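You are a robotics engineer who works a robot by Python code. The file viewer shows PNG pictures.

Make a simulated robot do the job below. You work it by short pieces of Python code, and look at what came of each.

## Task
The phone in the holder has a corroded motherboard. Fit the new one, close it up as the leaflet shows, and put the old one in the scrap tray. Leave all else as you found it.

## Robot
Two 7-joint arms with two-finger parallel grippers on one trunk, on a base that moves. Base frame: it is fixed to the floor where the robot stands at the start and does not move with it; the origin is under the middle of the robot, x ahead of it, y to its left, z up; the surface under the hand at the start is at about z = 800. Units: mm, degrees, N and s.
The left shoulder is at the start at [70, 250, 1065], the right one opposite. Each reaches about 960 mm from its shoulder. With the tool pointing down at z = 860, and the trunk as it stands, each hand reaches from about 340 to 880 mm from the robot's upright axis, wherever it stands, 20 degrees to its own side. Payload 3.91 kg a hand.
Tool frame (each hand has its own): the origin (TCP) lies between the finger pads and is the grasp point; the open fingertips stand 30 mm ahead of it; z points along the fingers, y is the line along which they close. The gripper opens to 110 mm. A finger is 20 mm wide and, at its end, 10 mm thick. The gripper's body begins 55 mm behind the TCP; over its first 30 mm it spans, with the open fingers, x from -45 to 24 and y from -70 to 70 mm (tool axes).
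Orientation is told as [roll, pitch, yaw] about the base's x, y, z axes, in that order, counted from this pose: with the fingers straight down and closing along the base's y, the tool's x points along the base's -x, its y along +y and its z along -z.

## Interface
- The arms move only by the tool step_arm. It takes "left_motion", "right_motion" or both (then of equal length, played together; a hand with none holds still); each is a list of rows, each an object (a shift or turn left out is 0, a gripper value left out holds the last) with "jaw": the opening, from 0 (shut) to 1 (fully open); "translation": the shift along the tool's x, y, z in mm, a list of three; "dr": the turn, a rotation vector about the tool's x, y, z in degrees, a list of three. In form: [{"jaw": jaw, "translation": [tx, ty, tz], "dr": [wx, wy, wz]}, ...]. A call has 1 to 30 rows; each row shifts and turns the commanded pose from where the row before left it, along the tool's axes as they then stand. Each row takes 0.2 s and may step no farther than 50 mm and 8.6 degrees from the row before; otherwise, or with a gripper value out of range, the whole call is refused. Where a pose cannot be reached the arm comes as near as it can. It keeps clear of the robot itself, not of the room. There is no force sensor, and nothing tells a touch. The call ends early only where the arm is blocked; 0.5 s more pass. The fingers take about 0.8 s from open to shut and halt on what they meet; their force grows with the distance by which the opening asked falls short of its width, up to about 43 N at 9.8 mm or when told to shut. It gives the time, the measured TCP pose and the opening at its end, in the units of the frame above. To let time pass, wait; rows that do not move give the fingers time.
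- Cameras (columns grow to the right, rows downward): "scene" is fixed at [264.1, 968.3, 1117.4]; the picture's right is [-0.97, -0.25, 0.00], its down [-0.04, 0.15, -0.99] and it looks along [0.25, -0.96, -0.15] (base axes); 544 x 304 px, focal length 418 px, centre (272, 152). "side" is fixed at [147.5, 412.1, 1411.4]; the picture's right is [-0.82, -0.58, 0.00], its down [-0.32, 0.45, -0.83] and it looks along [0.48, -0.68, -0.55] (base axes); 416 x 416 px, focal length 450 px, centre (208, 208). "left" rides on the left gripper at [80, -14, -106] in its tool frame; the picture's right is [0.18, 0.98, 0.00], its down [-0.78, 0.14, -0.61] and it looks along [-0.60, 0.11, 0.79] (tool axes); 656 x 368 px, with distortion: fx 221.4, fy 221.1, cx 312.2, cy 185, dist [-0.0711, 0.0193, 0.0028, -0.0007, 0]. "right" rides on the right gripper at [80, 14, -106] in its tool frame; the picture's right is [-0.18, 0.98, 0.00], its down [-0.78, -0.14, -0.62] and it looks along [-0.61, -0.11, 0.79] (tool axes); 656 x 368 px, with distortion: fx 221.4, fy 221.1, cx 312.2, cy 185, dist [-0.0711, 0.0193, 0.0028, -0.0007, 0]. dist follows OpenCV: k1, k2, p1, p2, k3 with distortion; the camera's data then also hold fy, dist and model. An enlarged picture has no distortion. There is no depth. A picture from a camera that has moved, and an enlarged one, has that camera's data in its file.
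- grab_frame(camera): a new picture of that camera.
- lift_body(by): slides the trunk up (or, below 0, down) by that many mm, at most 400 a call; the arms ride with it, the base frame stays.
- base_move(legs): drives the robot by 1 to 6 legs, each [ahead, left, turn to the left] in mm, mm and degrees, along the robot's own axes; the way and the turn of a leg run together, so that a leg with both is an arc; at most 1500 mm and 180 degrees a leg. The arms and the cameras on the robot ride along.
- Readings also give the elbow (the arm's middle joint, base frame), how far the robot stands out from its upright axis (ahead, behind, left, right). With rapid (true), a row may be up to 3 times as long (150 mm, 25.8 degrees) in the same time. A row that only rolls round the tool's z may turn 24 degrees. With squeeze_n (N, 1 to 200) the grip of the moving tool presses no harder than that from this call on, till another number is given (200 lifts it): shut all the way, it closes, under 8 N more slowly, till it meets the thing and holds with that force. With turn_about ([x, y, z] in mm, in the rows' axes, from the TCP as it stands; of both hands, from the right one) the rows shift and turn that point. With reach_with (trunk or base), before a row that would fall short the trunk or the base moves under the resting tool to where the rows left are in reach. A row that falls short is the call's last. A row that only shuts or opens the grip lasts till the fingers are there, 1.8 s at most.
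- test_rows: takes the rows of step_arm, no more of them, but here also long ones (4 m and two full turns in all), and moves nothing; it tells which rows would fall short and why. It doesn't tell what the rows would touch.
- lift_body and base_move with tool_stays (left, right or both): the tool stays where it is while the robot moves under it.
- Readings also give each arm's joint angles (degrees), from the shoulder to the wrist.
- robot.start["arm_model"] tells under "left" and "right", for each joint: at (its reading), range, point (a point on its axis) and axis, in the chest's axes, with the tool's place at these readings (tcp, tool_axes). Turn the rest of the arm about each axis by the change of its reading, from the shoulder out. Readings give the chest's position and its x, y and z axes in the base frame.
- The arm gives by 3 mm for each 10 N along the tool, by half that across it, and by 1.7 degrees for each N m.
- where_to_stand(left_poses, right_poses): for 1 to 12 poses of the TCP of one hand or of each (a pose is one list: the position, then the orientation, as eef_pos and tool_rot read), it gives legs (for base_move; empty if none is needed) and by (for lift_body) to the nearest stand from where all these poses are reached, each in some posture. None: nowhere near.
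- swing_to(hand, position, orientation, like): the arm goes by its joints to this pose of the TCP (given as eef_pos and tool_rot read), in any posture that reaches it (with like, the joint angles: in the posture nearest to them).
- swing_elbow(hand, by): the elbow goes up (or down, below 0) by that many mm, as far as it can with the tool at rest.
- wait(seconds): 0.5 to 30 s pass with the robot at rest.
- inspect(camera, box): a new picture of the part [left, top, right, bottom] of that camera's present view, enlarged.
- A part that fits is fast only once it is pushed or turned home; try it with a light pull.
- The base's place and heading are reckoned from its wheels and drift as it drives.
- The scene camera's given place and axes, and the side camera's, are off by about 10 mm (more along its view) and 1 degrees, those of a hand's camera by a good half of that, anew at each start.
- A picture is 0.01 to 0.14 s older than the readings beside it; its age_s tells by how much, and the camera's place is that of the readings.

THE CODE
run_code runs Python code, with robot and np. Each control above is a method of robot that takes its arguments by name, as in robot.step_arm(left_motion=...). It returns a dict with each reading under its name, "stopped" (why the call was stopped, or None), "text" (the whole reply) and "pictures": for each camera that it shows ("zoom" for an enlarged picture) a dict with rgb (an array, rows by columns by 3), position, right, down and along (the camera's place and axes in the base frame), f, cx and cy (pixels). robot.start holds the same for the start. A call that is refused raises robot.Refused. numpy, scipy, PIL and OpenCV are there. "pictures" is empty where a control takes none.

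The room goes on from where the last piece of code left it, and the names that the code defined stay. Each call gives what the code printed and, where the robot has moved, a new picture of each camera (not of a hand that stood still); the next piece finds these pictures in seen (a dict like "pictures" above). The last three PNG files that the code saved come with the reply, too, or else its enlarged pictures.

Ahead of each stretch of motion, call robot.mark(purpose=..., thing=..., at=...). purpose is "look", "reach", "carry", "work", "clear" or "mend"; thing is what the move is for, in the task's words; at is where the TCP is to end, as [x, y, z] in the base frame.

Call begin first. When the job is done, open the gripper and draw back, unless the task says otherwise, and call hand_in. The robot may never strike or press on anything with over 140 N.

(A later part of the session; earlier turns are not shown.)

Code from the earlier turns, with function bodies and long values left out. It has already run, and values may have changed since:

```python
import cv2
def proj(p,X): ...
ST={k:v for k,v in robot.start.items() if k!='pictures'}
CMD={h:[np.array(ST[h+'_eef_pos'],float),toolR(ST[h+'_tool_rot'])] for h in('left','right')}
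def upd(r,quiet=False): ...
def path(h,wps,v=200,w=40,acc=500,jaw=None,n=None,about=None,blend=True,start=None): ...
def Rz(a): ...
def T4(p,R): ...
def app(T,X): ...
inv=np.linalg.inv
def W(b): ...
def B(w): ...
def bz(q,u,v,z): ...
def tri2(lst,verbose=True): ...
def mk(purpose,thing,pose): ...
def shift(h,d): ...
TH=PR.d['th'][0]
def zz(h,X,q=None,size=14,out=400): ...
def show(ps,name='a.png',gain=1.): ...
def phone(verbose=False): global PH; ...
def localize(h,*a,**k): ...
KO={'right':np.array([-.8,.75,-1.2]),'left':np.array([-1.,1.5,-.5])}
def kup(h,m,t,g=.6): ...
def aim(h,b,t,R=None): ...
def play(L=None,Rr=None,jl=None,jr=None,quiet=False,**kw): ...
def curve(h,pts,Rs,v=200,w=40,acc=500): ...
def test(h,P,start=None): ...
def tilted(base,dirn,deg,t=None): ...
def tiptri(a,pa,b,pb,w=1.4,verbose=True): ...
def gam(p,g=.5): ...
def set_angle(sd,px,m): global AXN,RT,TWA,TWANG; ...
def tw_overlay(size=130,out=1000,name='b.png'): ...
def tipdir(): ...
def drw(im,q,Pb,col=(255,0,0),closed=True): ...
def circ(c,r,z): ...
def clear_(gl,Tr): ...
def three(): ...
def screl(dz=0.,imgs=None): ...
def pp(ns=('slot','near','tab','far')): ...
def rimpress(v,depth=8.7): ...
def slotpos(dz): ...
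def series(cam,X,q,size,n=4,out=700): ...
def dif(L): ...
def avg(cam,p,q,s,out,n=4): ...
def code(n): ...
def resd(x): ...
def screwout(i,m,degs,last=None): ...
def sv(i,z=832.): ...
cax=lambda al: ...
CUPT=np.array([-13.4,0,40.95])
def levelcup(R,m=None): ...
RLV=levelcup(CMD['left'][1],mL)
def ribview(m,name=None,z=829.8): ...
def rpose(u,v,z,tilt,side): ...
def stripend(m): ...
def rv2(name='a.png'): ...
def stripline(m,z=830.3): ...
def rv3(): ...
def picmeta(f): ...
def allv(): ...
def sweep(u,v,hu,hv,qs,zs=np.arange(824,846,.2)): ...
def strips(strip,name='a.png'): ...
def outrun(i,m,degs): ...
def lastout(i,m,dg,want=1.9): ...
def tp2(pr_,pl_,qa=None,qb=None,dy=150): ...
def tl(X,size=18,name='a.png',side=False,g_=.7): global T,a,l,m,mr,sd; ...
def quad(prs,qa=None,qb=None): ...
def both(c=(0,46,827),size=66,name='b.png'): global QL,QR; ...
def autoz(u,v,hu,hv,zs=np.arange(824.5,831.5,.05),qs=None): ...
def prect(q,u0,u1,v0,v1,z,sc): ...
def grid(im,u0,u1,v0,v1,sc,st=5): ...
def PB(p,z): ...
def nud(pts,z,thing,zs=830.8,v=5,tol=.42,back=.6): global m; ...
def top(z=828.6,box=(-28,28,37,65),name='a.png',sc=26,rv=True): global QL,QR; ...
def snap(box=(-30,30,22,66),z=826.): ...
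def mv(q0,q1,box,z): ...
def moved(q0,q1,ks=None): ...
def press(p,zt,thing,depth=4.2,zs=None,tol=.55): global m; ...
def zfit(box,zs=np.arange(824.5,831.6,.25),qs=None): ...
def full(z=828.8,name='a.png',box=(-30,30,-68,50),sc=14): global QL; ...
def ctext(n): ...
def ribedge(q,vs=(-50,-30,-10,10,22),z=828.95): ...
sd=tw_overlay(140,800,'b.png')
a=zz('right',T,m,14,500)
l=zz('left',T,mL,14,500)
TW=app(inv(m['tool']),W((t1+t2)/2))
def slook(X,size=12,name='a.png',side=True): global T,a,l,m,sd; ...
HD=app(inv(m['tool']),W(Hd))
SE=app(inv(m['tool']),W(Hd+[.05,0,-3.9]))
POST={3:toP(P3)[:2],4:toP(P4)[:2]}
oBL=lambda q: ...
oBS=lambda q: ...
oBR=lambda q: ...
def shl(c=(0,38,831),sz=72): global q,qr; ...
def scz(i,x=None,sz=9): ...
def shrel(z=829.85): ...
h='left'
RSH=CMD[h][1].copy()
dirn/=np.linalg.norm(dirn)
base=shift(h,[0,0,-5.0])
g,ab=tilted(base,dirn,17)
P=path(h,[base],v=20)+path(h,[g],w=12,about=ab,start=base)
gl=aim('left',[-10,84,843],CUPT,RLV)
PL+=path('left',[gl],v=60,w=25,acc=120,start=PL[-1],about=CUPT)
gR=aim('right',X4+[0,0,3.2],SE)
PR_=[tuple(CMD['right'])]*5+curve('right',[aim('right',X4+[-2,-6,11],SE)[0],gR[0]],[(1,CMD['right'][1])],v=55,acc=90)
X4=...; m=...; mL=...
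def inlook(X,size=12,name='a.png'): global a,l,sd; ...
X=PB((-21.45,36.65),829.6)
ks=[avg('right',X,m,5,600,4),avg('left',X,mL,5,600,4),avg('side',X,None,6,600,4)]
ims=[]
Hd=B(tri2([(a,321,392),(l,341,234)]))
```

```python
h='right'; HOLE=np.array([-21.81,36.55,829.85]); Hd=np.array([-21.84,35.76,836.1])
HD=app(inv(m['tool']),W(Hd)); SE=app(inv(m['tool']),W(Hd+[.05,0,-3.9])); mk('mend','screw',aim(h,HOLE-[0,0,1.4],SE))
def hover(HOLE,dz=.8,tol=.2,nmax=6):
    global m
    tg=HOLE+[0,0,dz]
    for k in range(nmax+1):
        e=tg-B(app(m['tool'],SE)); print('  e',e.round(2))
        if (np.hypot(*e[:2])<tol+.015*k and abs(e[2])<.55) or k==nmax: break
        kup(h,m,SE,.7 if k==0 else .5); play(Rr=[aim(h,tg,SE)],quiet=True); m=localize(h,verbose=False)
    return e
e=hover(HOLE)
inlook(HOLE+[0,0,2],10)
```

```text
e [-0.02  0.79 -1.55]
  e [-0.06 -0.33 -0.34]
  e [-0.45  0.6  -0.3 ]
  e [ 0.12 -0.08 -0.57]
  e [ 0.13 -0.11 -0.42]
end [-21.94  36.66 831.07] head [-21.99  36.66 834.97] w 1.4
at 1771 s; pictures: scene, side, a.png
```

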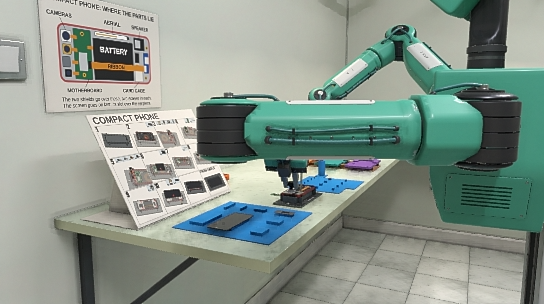

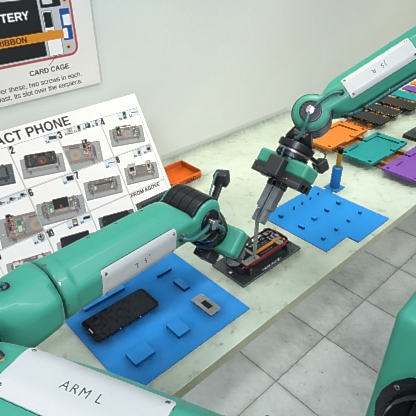

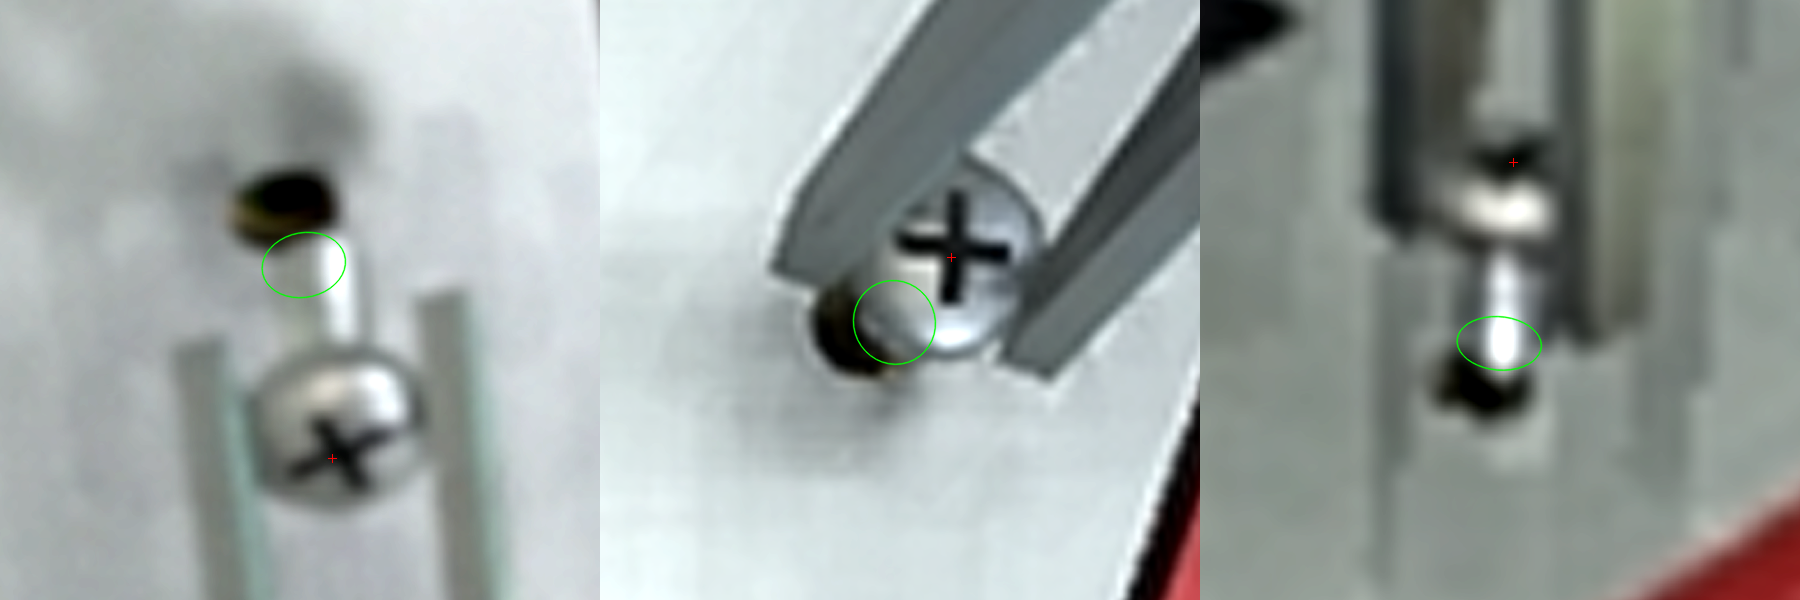

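```python
h='right'; d=np.array([-.12,0,0]); HD=app(inv(m['tool']),W(B(app(m['tool'],HD))+d)); SE=app(inv(m['tool']),W(B(app(m['tool'],SE))+d)); HOLE=HOLE+[.04,0,0]
def peck(HOLE,depth=.7):
    global m
    E=B(app(m['tool'],SE)); e=HOLE-E; g1=shift(h,[e[0]*.8,e[1]*.8,min(0,e[2]+.5)]); g=shift(h,[e[0]*.8,e[1]*.8,e[2]-depth])
    play(Rr=[g1,g],quiet=True); m=localize(h,verbose=False); print('rel',(B(app(m['tool'],SE))-HOLE).round(2))
peck(HOLE); inlook(HOLE+[0,0,1.5],10)
```

```text
rel [ 0.2   0.17 -1.54]
end [-21.57  36.72 828.31] head [-21.62  36.72 832.21] w 1.4
at 1772 s; pictures: scene, side, a.png
```

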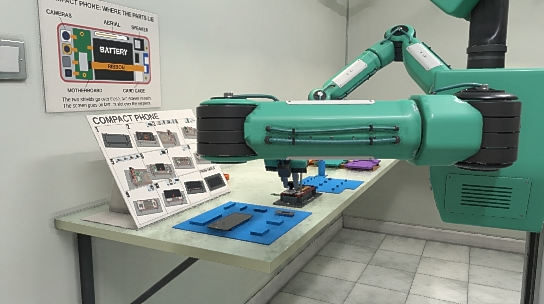

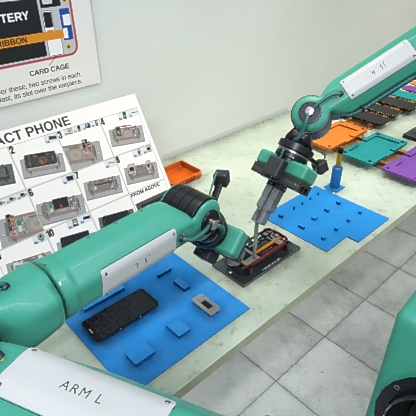

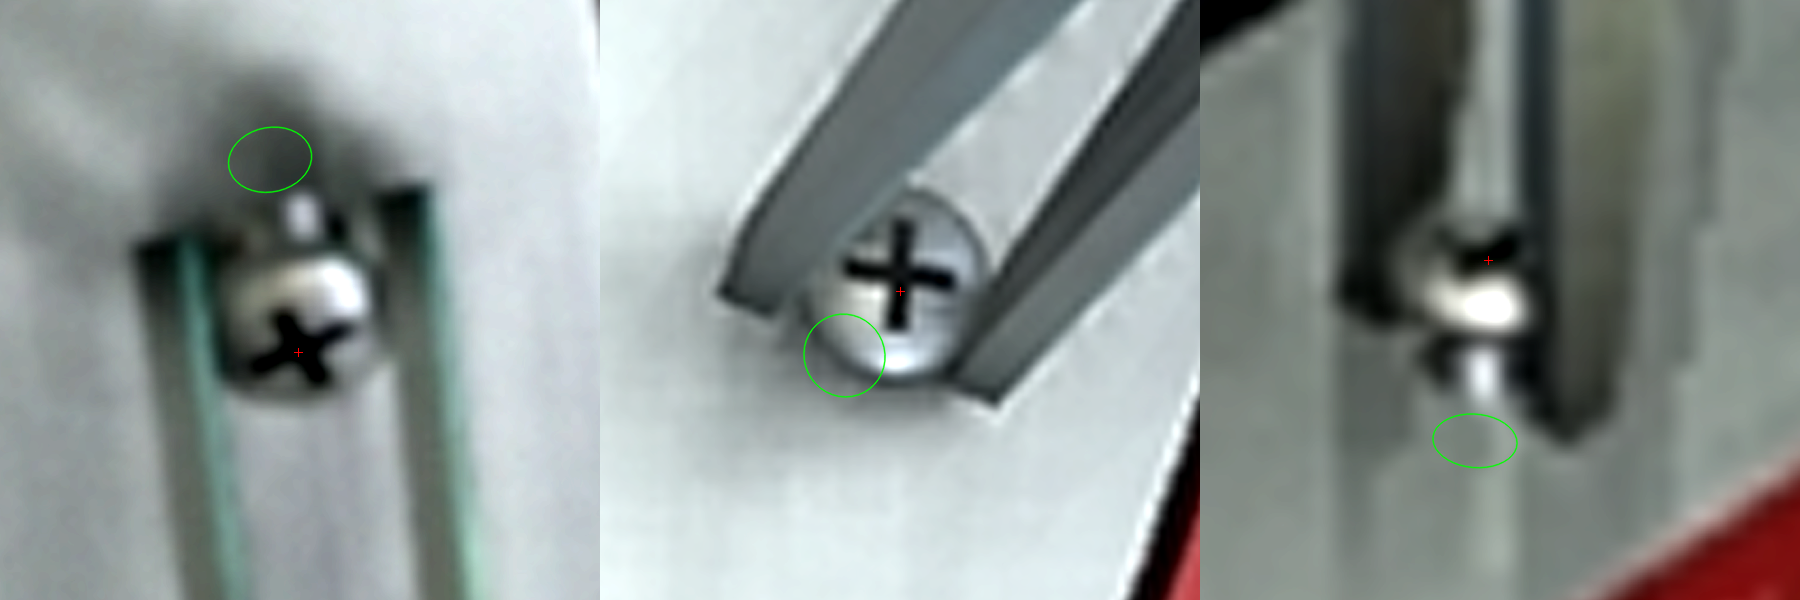

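```python
h='right'; mk('clear','screw',shift(h,[0,0,5]))
play(Rr=[tuple(CMD[h])]*1,jr=2.45,quiet=True,squeeze_n=200); r=robot.wait(seconds=.8); upd(r); print(ST['right_width'])
if ST['right_width']>2.3:
    play(Rr=path(h,[shift(h,[0,0,5])],v=7,acc=25),quiet=True)
m=localize(h,verbose=False); T=B(app(m['tool'],TW)); slook(T+[0,0,-1.5],14)
s2=[zz('right',PB((-21.9,-57),831),m,8,500),avg('left',PB((-21.9,-57),831),mL,8,500,3),avg('side',PB((-21.9,-57),831),None,8,500,3)]; show([gam(k,.9) for k in s2],'b.png')
```

```text
10.6
T [-21.33  35.93 834.8 ] w 2.7 t 1775.1
at 1775 s; pictures: scene, right, side, a.png, b.png
```

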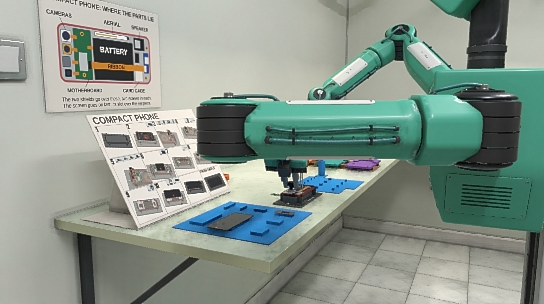

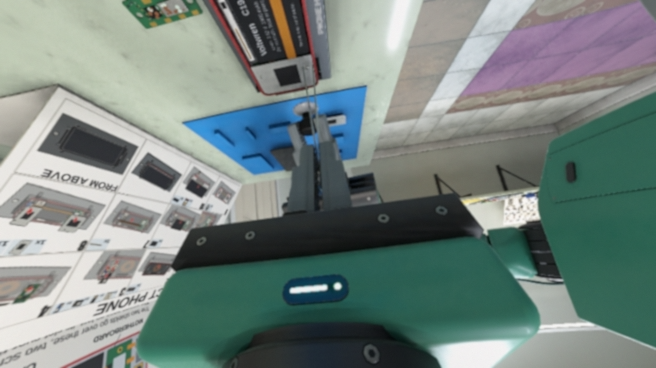

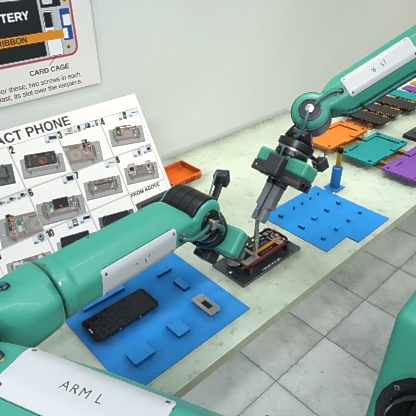

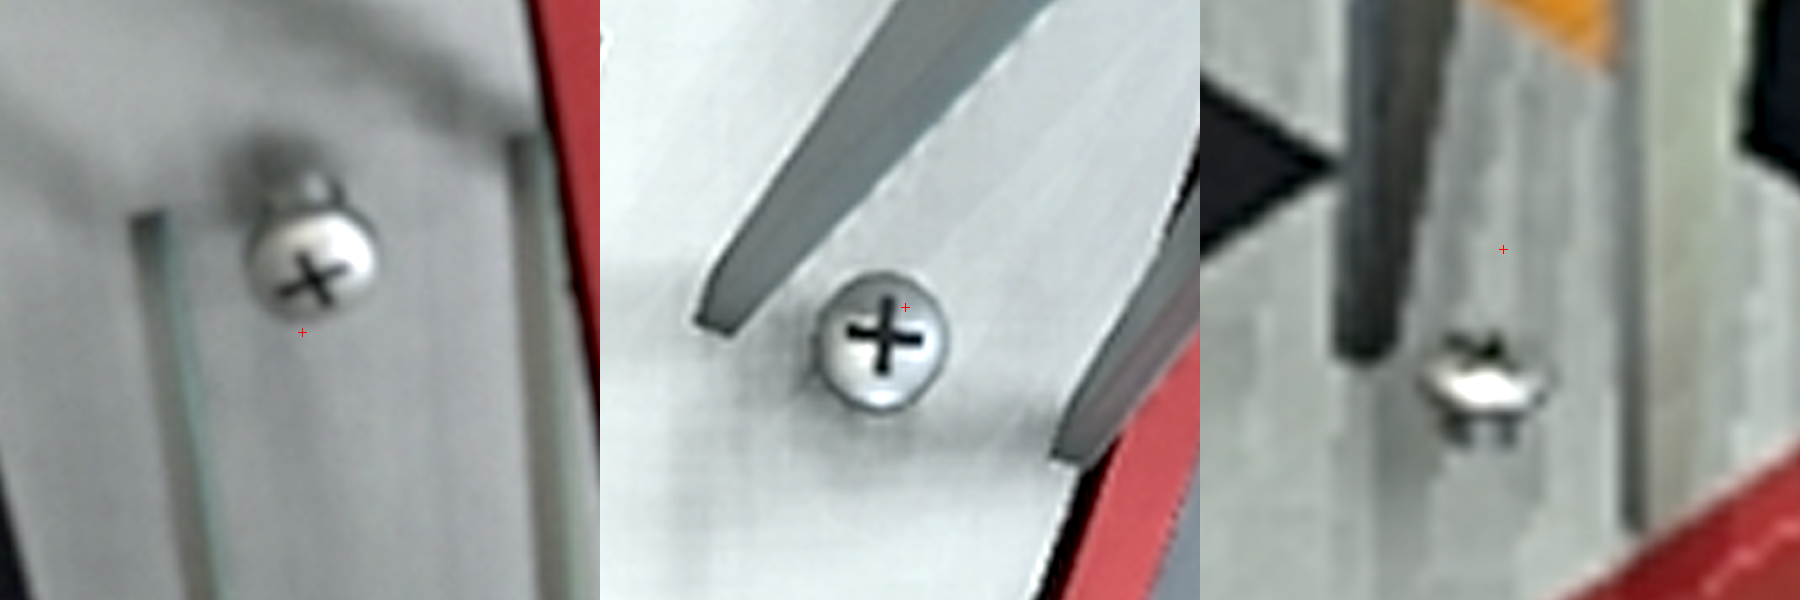

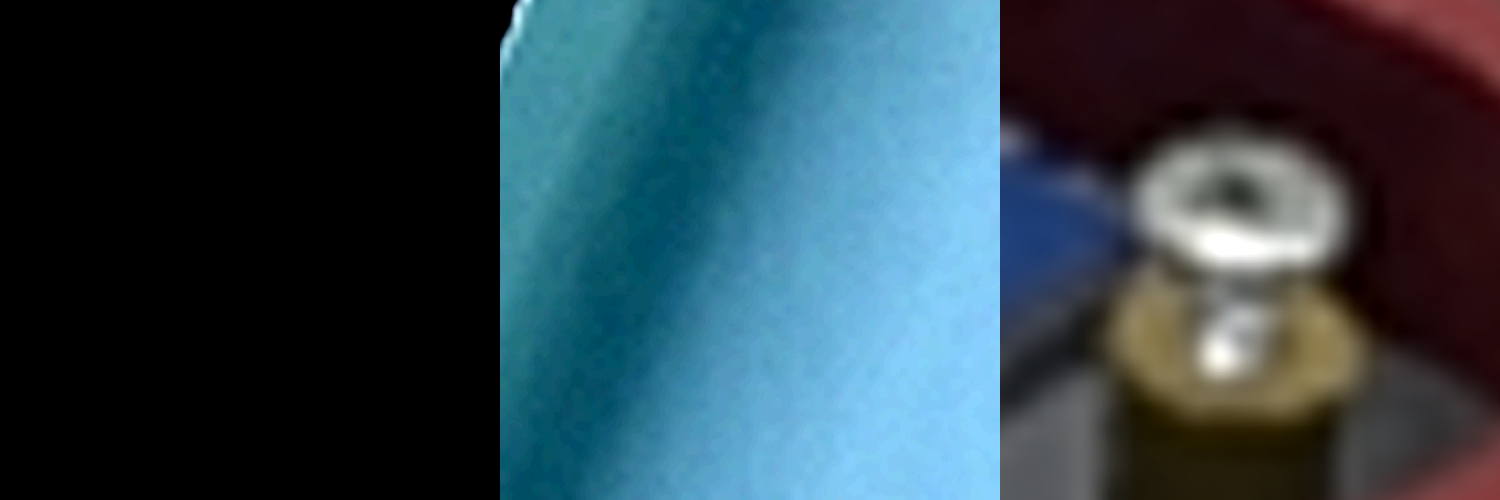

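```python
h='right'; r=robot.wait(seconds=.5); upd(r); m=localize(h,verbose=False); slook(T+[0,0,-3],14); mr=m; sdo=tw_overlay(140,800,'b.png')
```

```text
T [-21.17  35.86 834.8 ] w 2.7 t 1775.6
at 1776 s; pictures: scene, side, a.png, b.png
```

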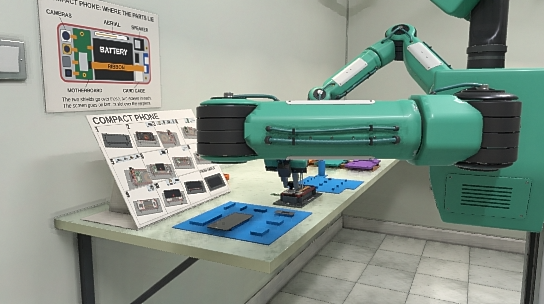

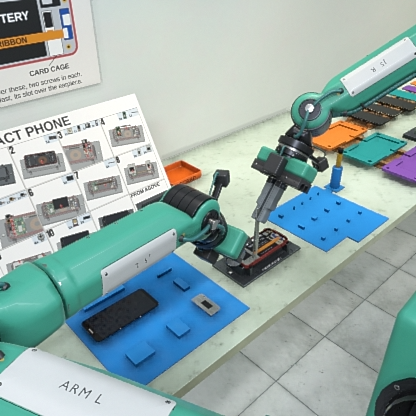

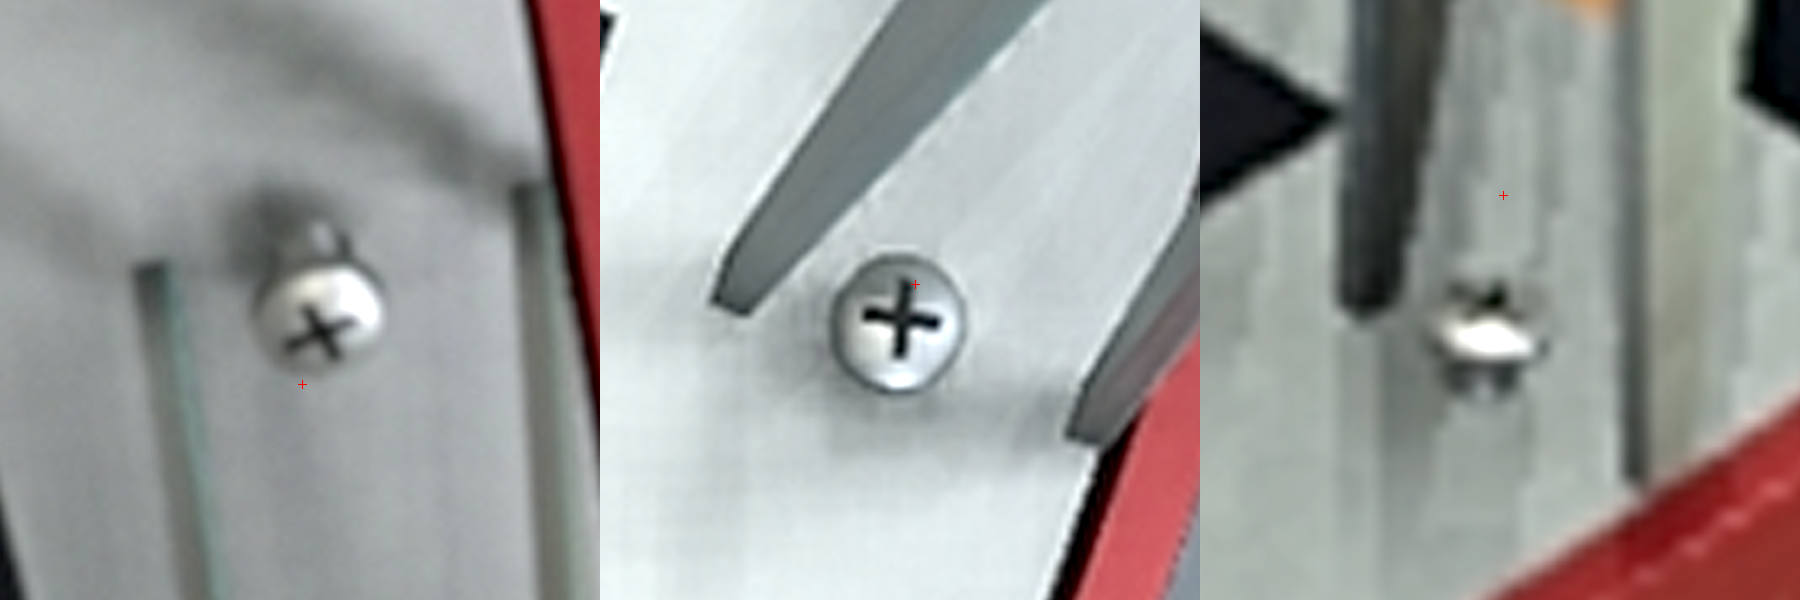

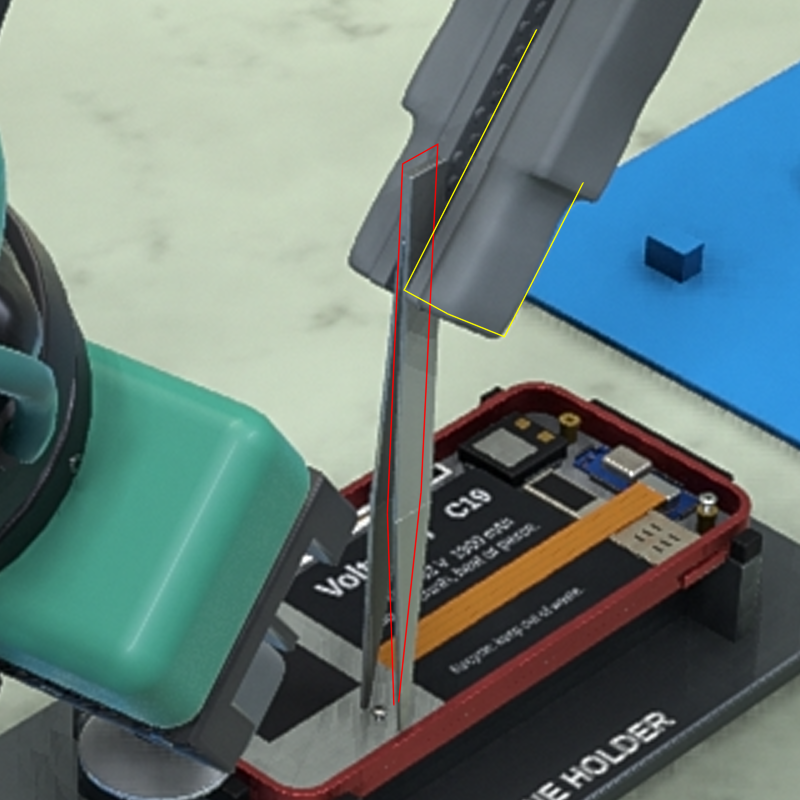

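```python
h='right'; t1=tiptri(a,(152,264),l,(129,309),w=1.3); t2=tiptri(a,(530,185),l,(482,441),w=1.3); tm=(t1+t2)/2
TW=app(inv(m['tool']),W(tm)); print(TW.round(2)); set_angle(sdo,(410,179),m)
g=shift(h,[0,0,-5.6]); mk('mend','tweezers',g); play(Rr=path(h,[g],v=7,acc=30),quiet=True); m=localize(h,verbose=False)
slook(tm+[0,0,1.5],14); mr=m; sdo=tw_overlay(140,800,'b.png')
```

```text
B [-17.91  36.39 830.1 ] miss [0.11, 0.11]
B [-26.87  36.27 830.22] miss [0.15, 0.15]
[ 50.87   0.69 104.34]
heel [-22.5   0.   12.2] L 117.8 angle 36.4 s 16.4 axis x -3.9
T [-23.11  36.84 825.52] w 2.7 t 1777.2
at 1777 s; pictures: scene, right, side, a.png, b.png
```

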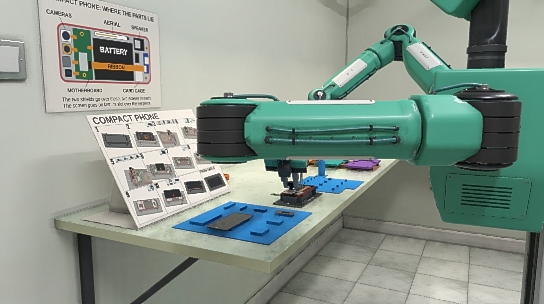

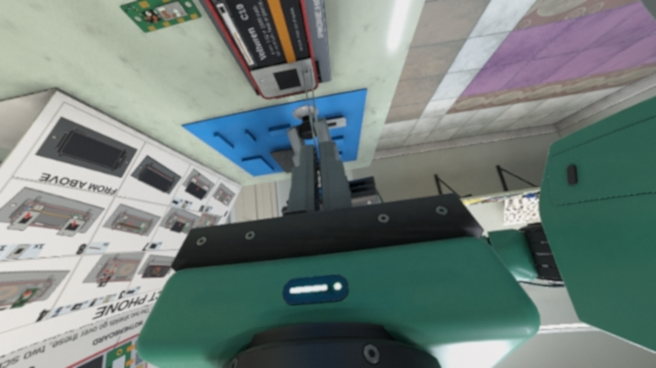

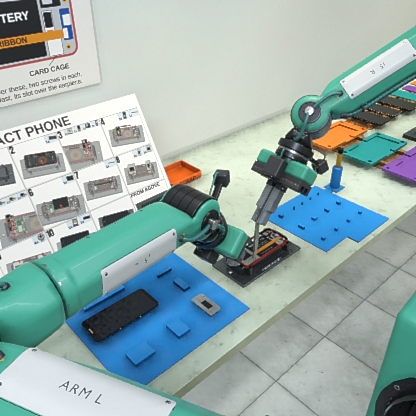

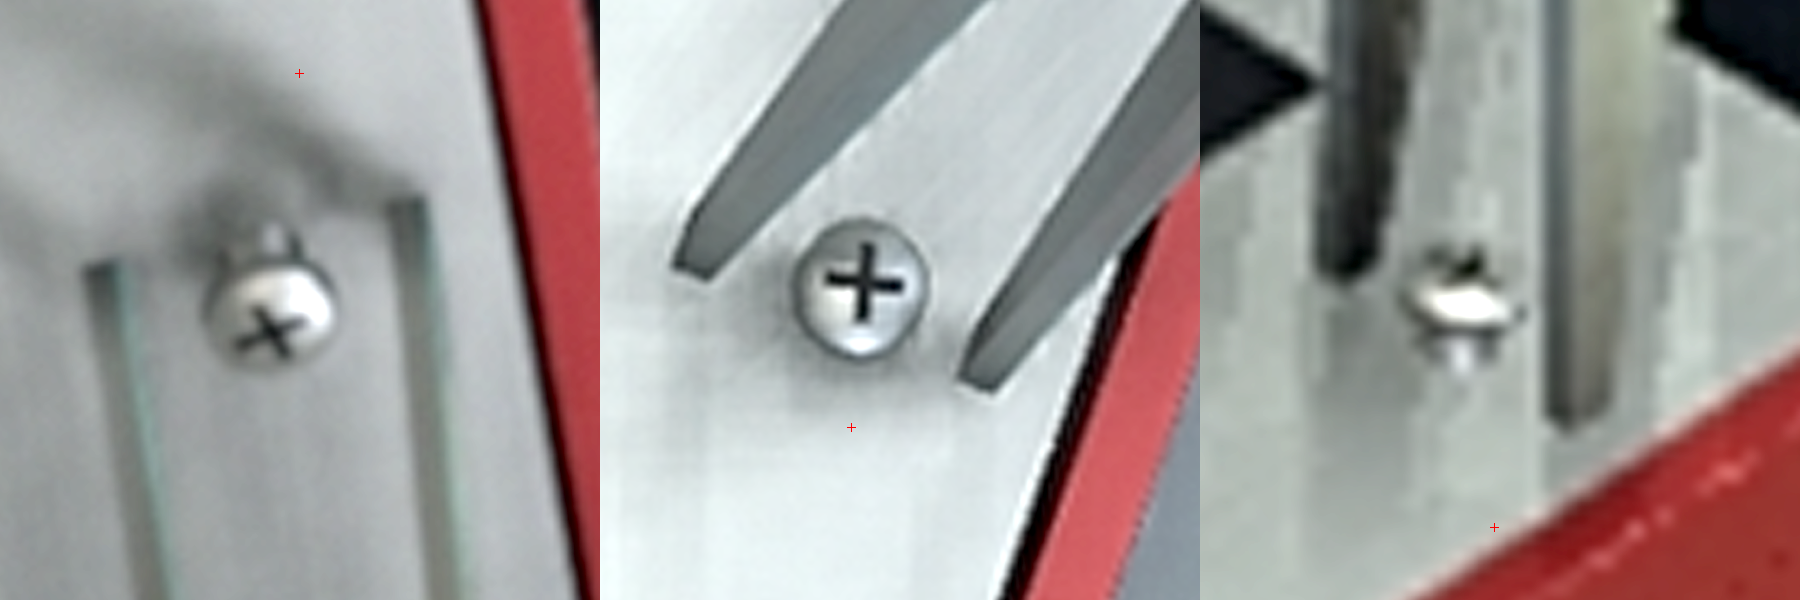

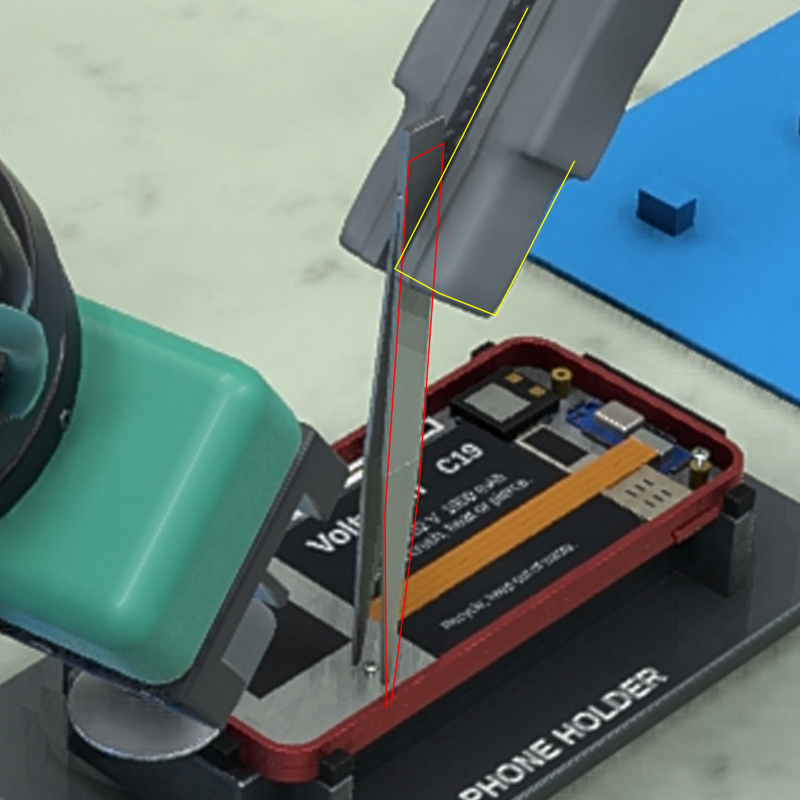

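```python
h='right'; t1=tiptri(a,(101,265),l,(92,273),w=1.3); t2=tiptri(a,(407,201),l,(377,385),w=1.3); tm=(t1+t2)/2
TW=app(inv(m['tool']),W(tm)); print(TW.round(2)); set_angle(sdo,(408,131),m)
g=shift(h,[0,0,4.6]); mk('clear','screw',g); play(Rr=path(h,[g],v=5,acc=15),quiet=True); m=localize(h,verbose=False); T=B(app(m['tool'],TW))
slook(T+[0,0,-1],14)
```

```text
B [-17.83  36.36 830.11] miss [0.09, 0.09]
B [-25.09  36.36 830.11] miss [0.11, 0.11]
[ 48.43  -0.93 100.42]
heel [-24.3   0.    7.6] L 117.9 angle 35.9 s 21.8 axis x -2.6
T [-21.29  36.16 834.04] w 2.7 t 1778.9
at 1779 s; pictures: scene, right, side, a.png
```

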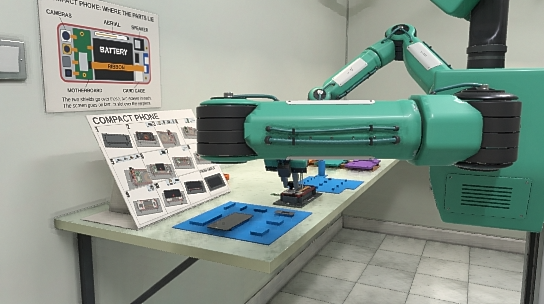

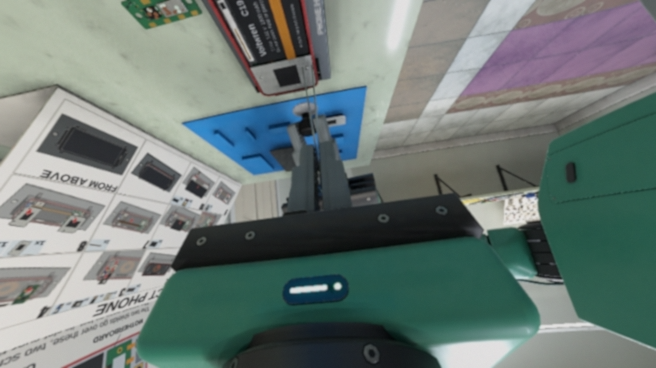

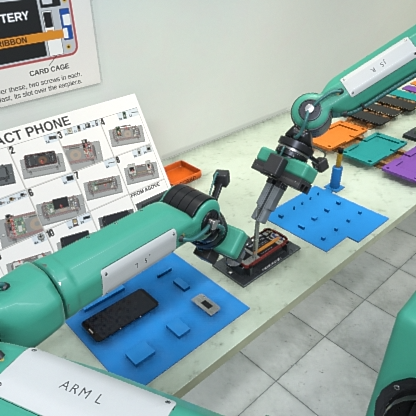

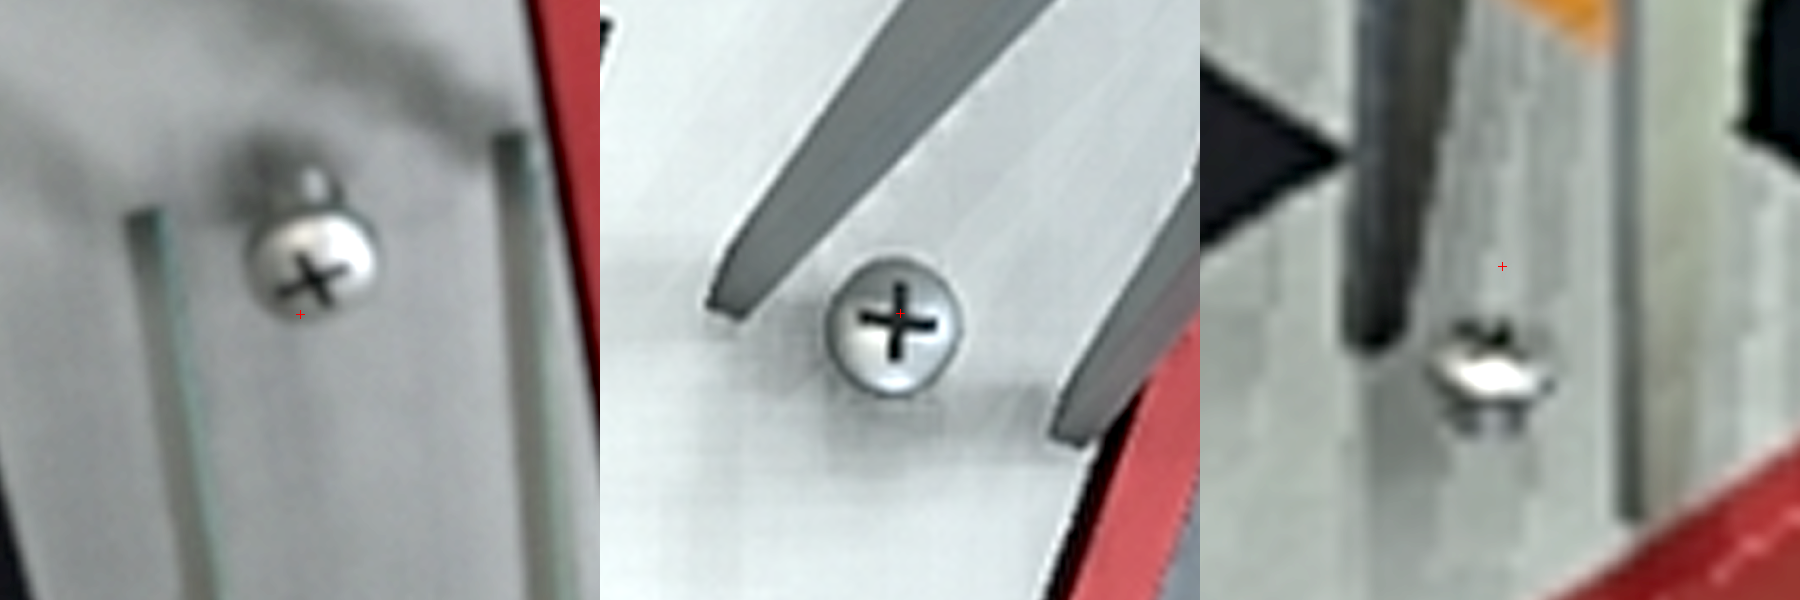

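```python
h='right'; g=shift(h,[-.2,3.6,-2.0]); mk('mend','tweezers',g); play(Rr=path(h,[g],v=6,acc=25),quiet=True); m=localize(h,verbose=False)
TW=app(inv(m['tool']),W(tm)); slook(tm+[0,0,1.5],14); mr=m; sdo=tw_overlay(140,800,'b.png'); print(tipdir())
```

```text
T [-21.46  36.36 830.11] w 2.7 t 1780.2
[-0.25  1.95]
at 1780 s; pictures: scene, right, side, a.png, b.png
```

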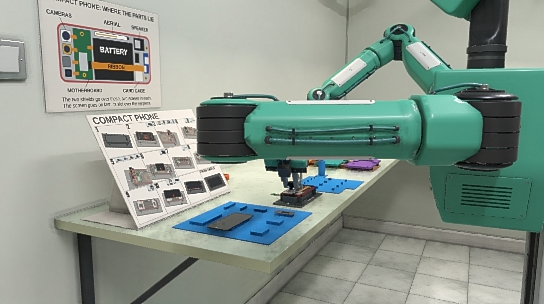

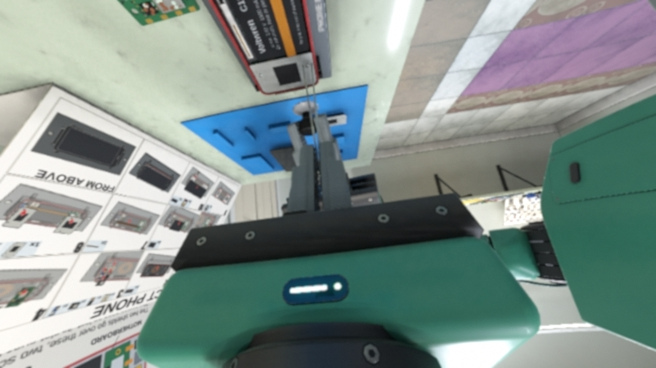

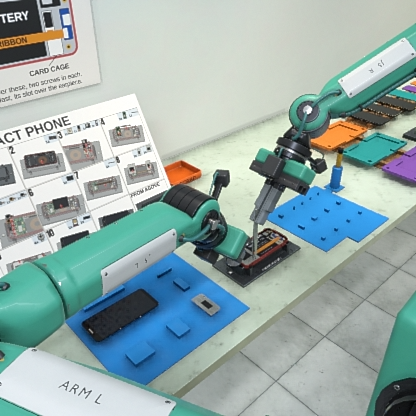

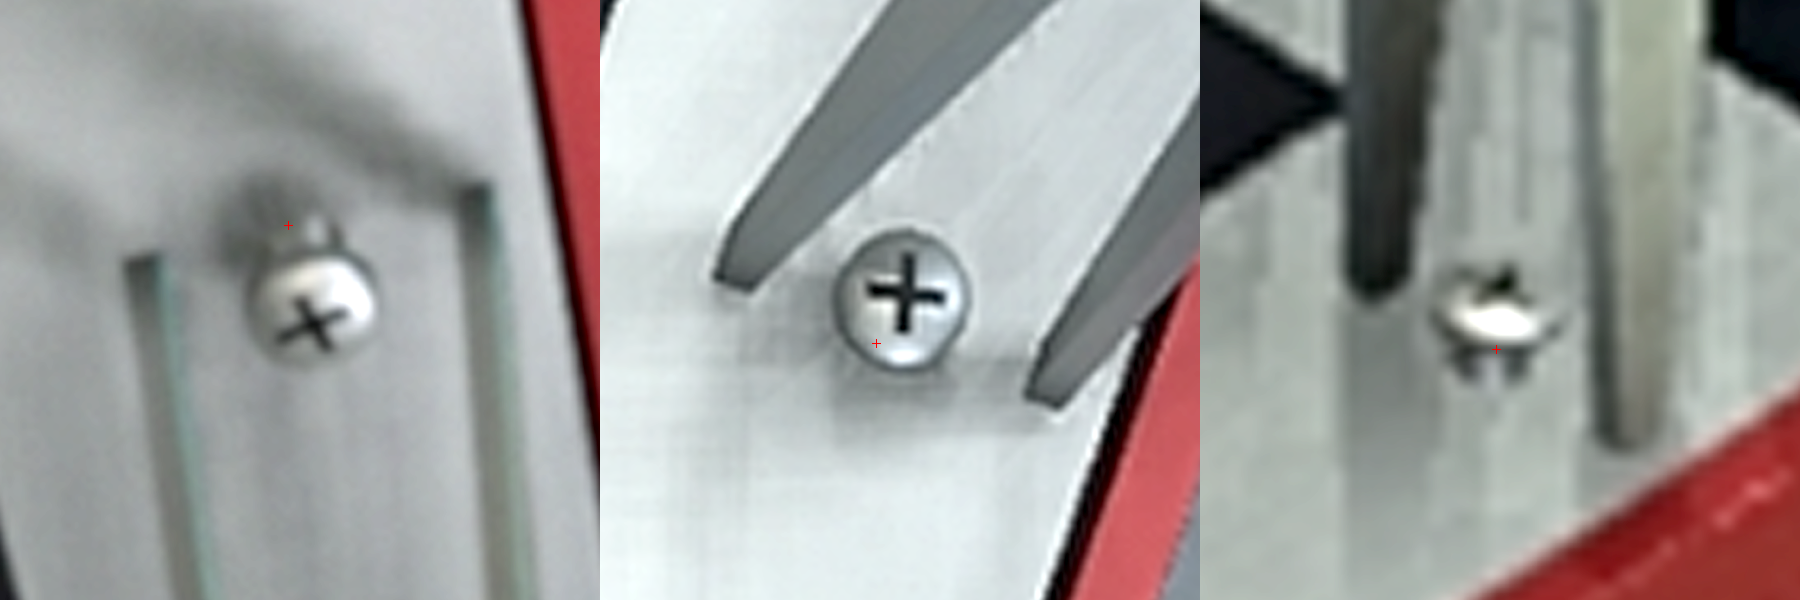

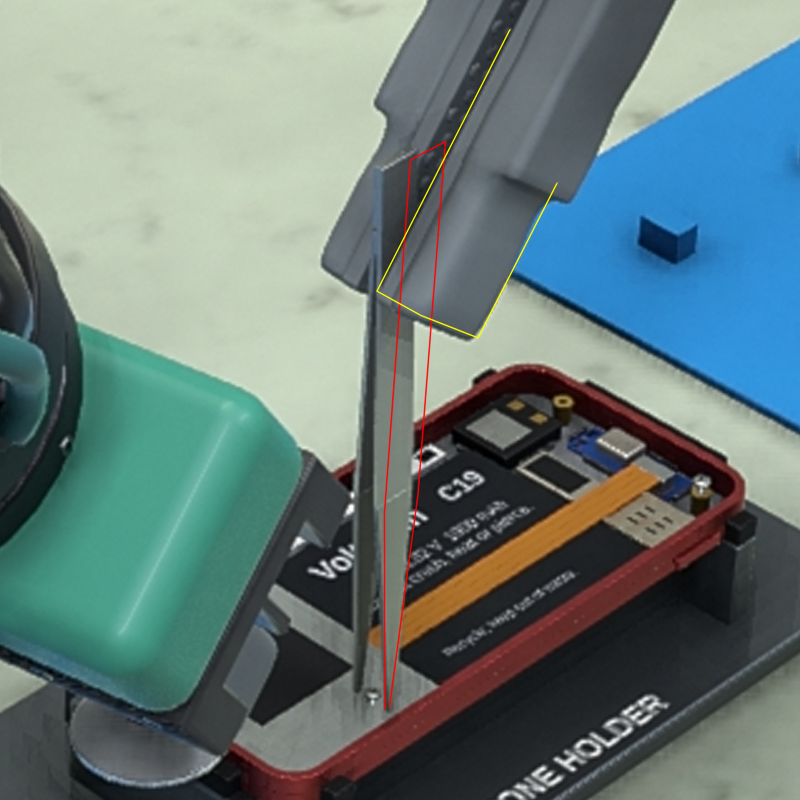

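```python
h='right'; t1=tiptri(a,(143,258),l,(133,287),w=1.3); t2=tiptri(a,(474,188),l,(444,402),w=1.3); tm=(t1+t2)/2
TW=app(inv(m['tool']),W(tm)); print(TW.round(2)); set_angle(sdo,(377,171),m); td=tipdir(); print(td)
if td[1]<-.25:
    g=shift(h,[0,np.radians(td[1]-.2)*98,0]); print('lean fix',np.radians(td[1]-.2)*98)
```

```text
B [-17.91  36.37 830.12] miss [0.09, 0.09]
B [-25.76  36.24 830.24] miss [0.1, 0.1]
[53.04  0.58 99.83]
heel [-25.3   0.   11.2] L 118.2 angle 39.3 s 18.9 axis x -4.2
[-0.25 -1.45]
lean fix -2.8221974004748307
at 1780 s; pictures: none, as the robot has not moved
```

```python
h='right'; g=shift(h,[0,-2.0,0]); play(Rr=[g],quiet=True); m=localize(h,verbose=False); mr=m
TW=app(inv(m['tool']),W(tm)); print(TW.round(2)); Xh=tm+[0,0,117.8]
hs=avg('side',Xh,None,24,600,2); hl=zz('left',Xh,mL,24,600); hc=avg('scene',Xh,None,30,600,2); ims=[]
for k in (hs,hl,hc):
    im=gam(k,.8).copy(); drw(im,k,[Xh+[0,4.45,-12],Xh+[0,4.45,0],Xh+[0,-4.45,0],Xh+[0,-4.45,-12]]); ims.append(im)
show(ims,'a.png')
```

```text
[ 51.67  -0.18 100.73]
at 1781 s; pictures: scene, side, a.png
```

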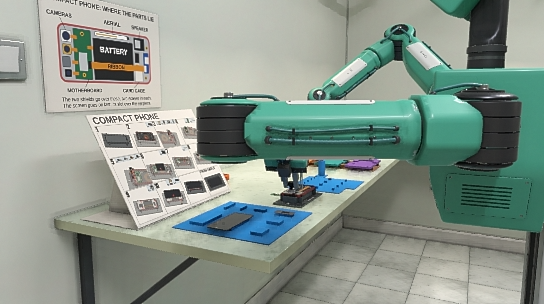

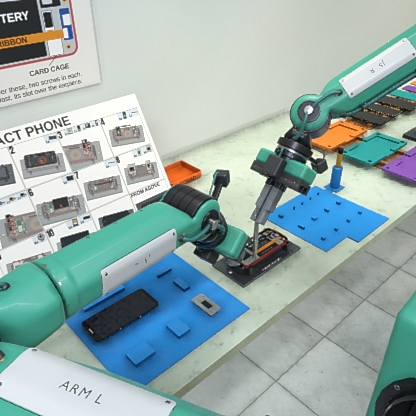

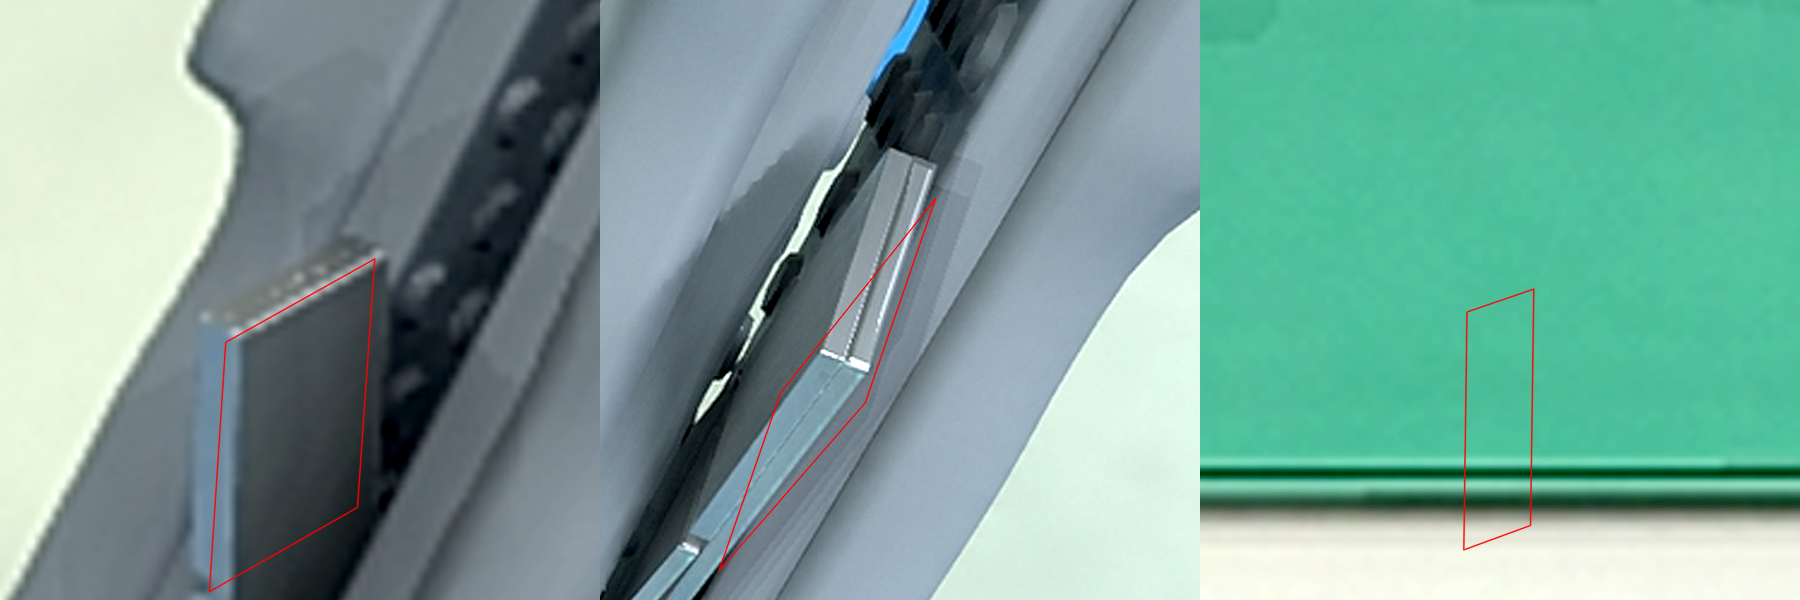

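```python
h='right'; print((B(tri2([(hs,221,324),(hl,245,360)]))-Xh-[0,4.45,0]).round(2))
g0=tuple(CMD[h]); g1=shift(h,[0,0,-.15]); g2=shift(h,[0,0,-.3])
play(Rr=[g1,g2],jr=[6.0,2.25],quiet=True); print(ST['right_width'])
for k in range(3):
    r=robot.wait(seconds=.5); upd(r); print(ST['right_width'])
    if k and ST['right_width']<3: break
m=localize(h,verbose=False); slook(tm+[0,0,1.5],14); mr=m; sdo=tw_overlay(140,800,'b.png')
```

```text
B [-20.54  39.43 947.72] miss [0.12, 0.12]
[ 1.3  -1.32 -0.26]
10.3
2.5
2.5
T [-21.87  36.38 829.68] w 2.5 t 1783.4
at 1783 s; pictures: scene, side, a.png, b.png
```

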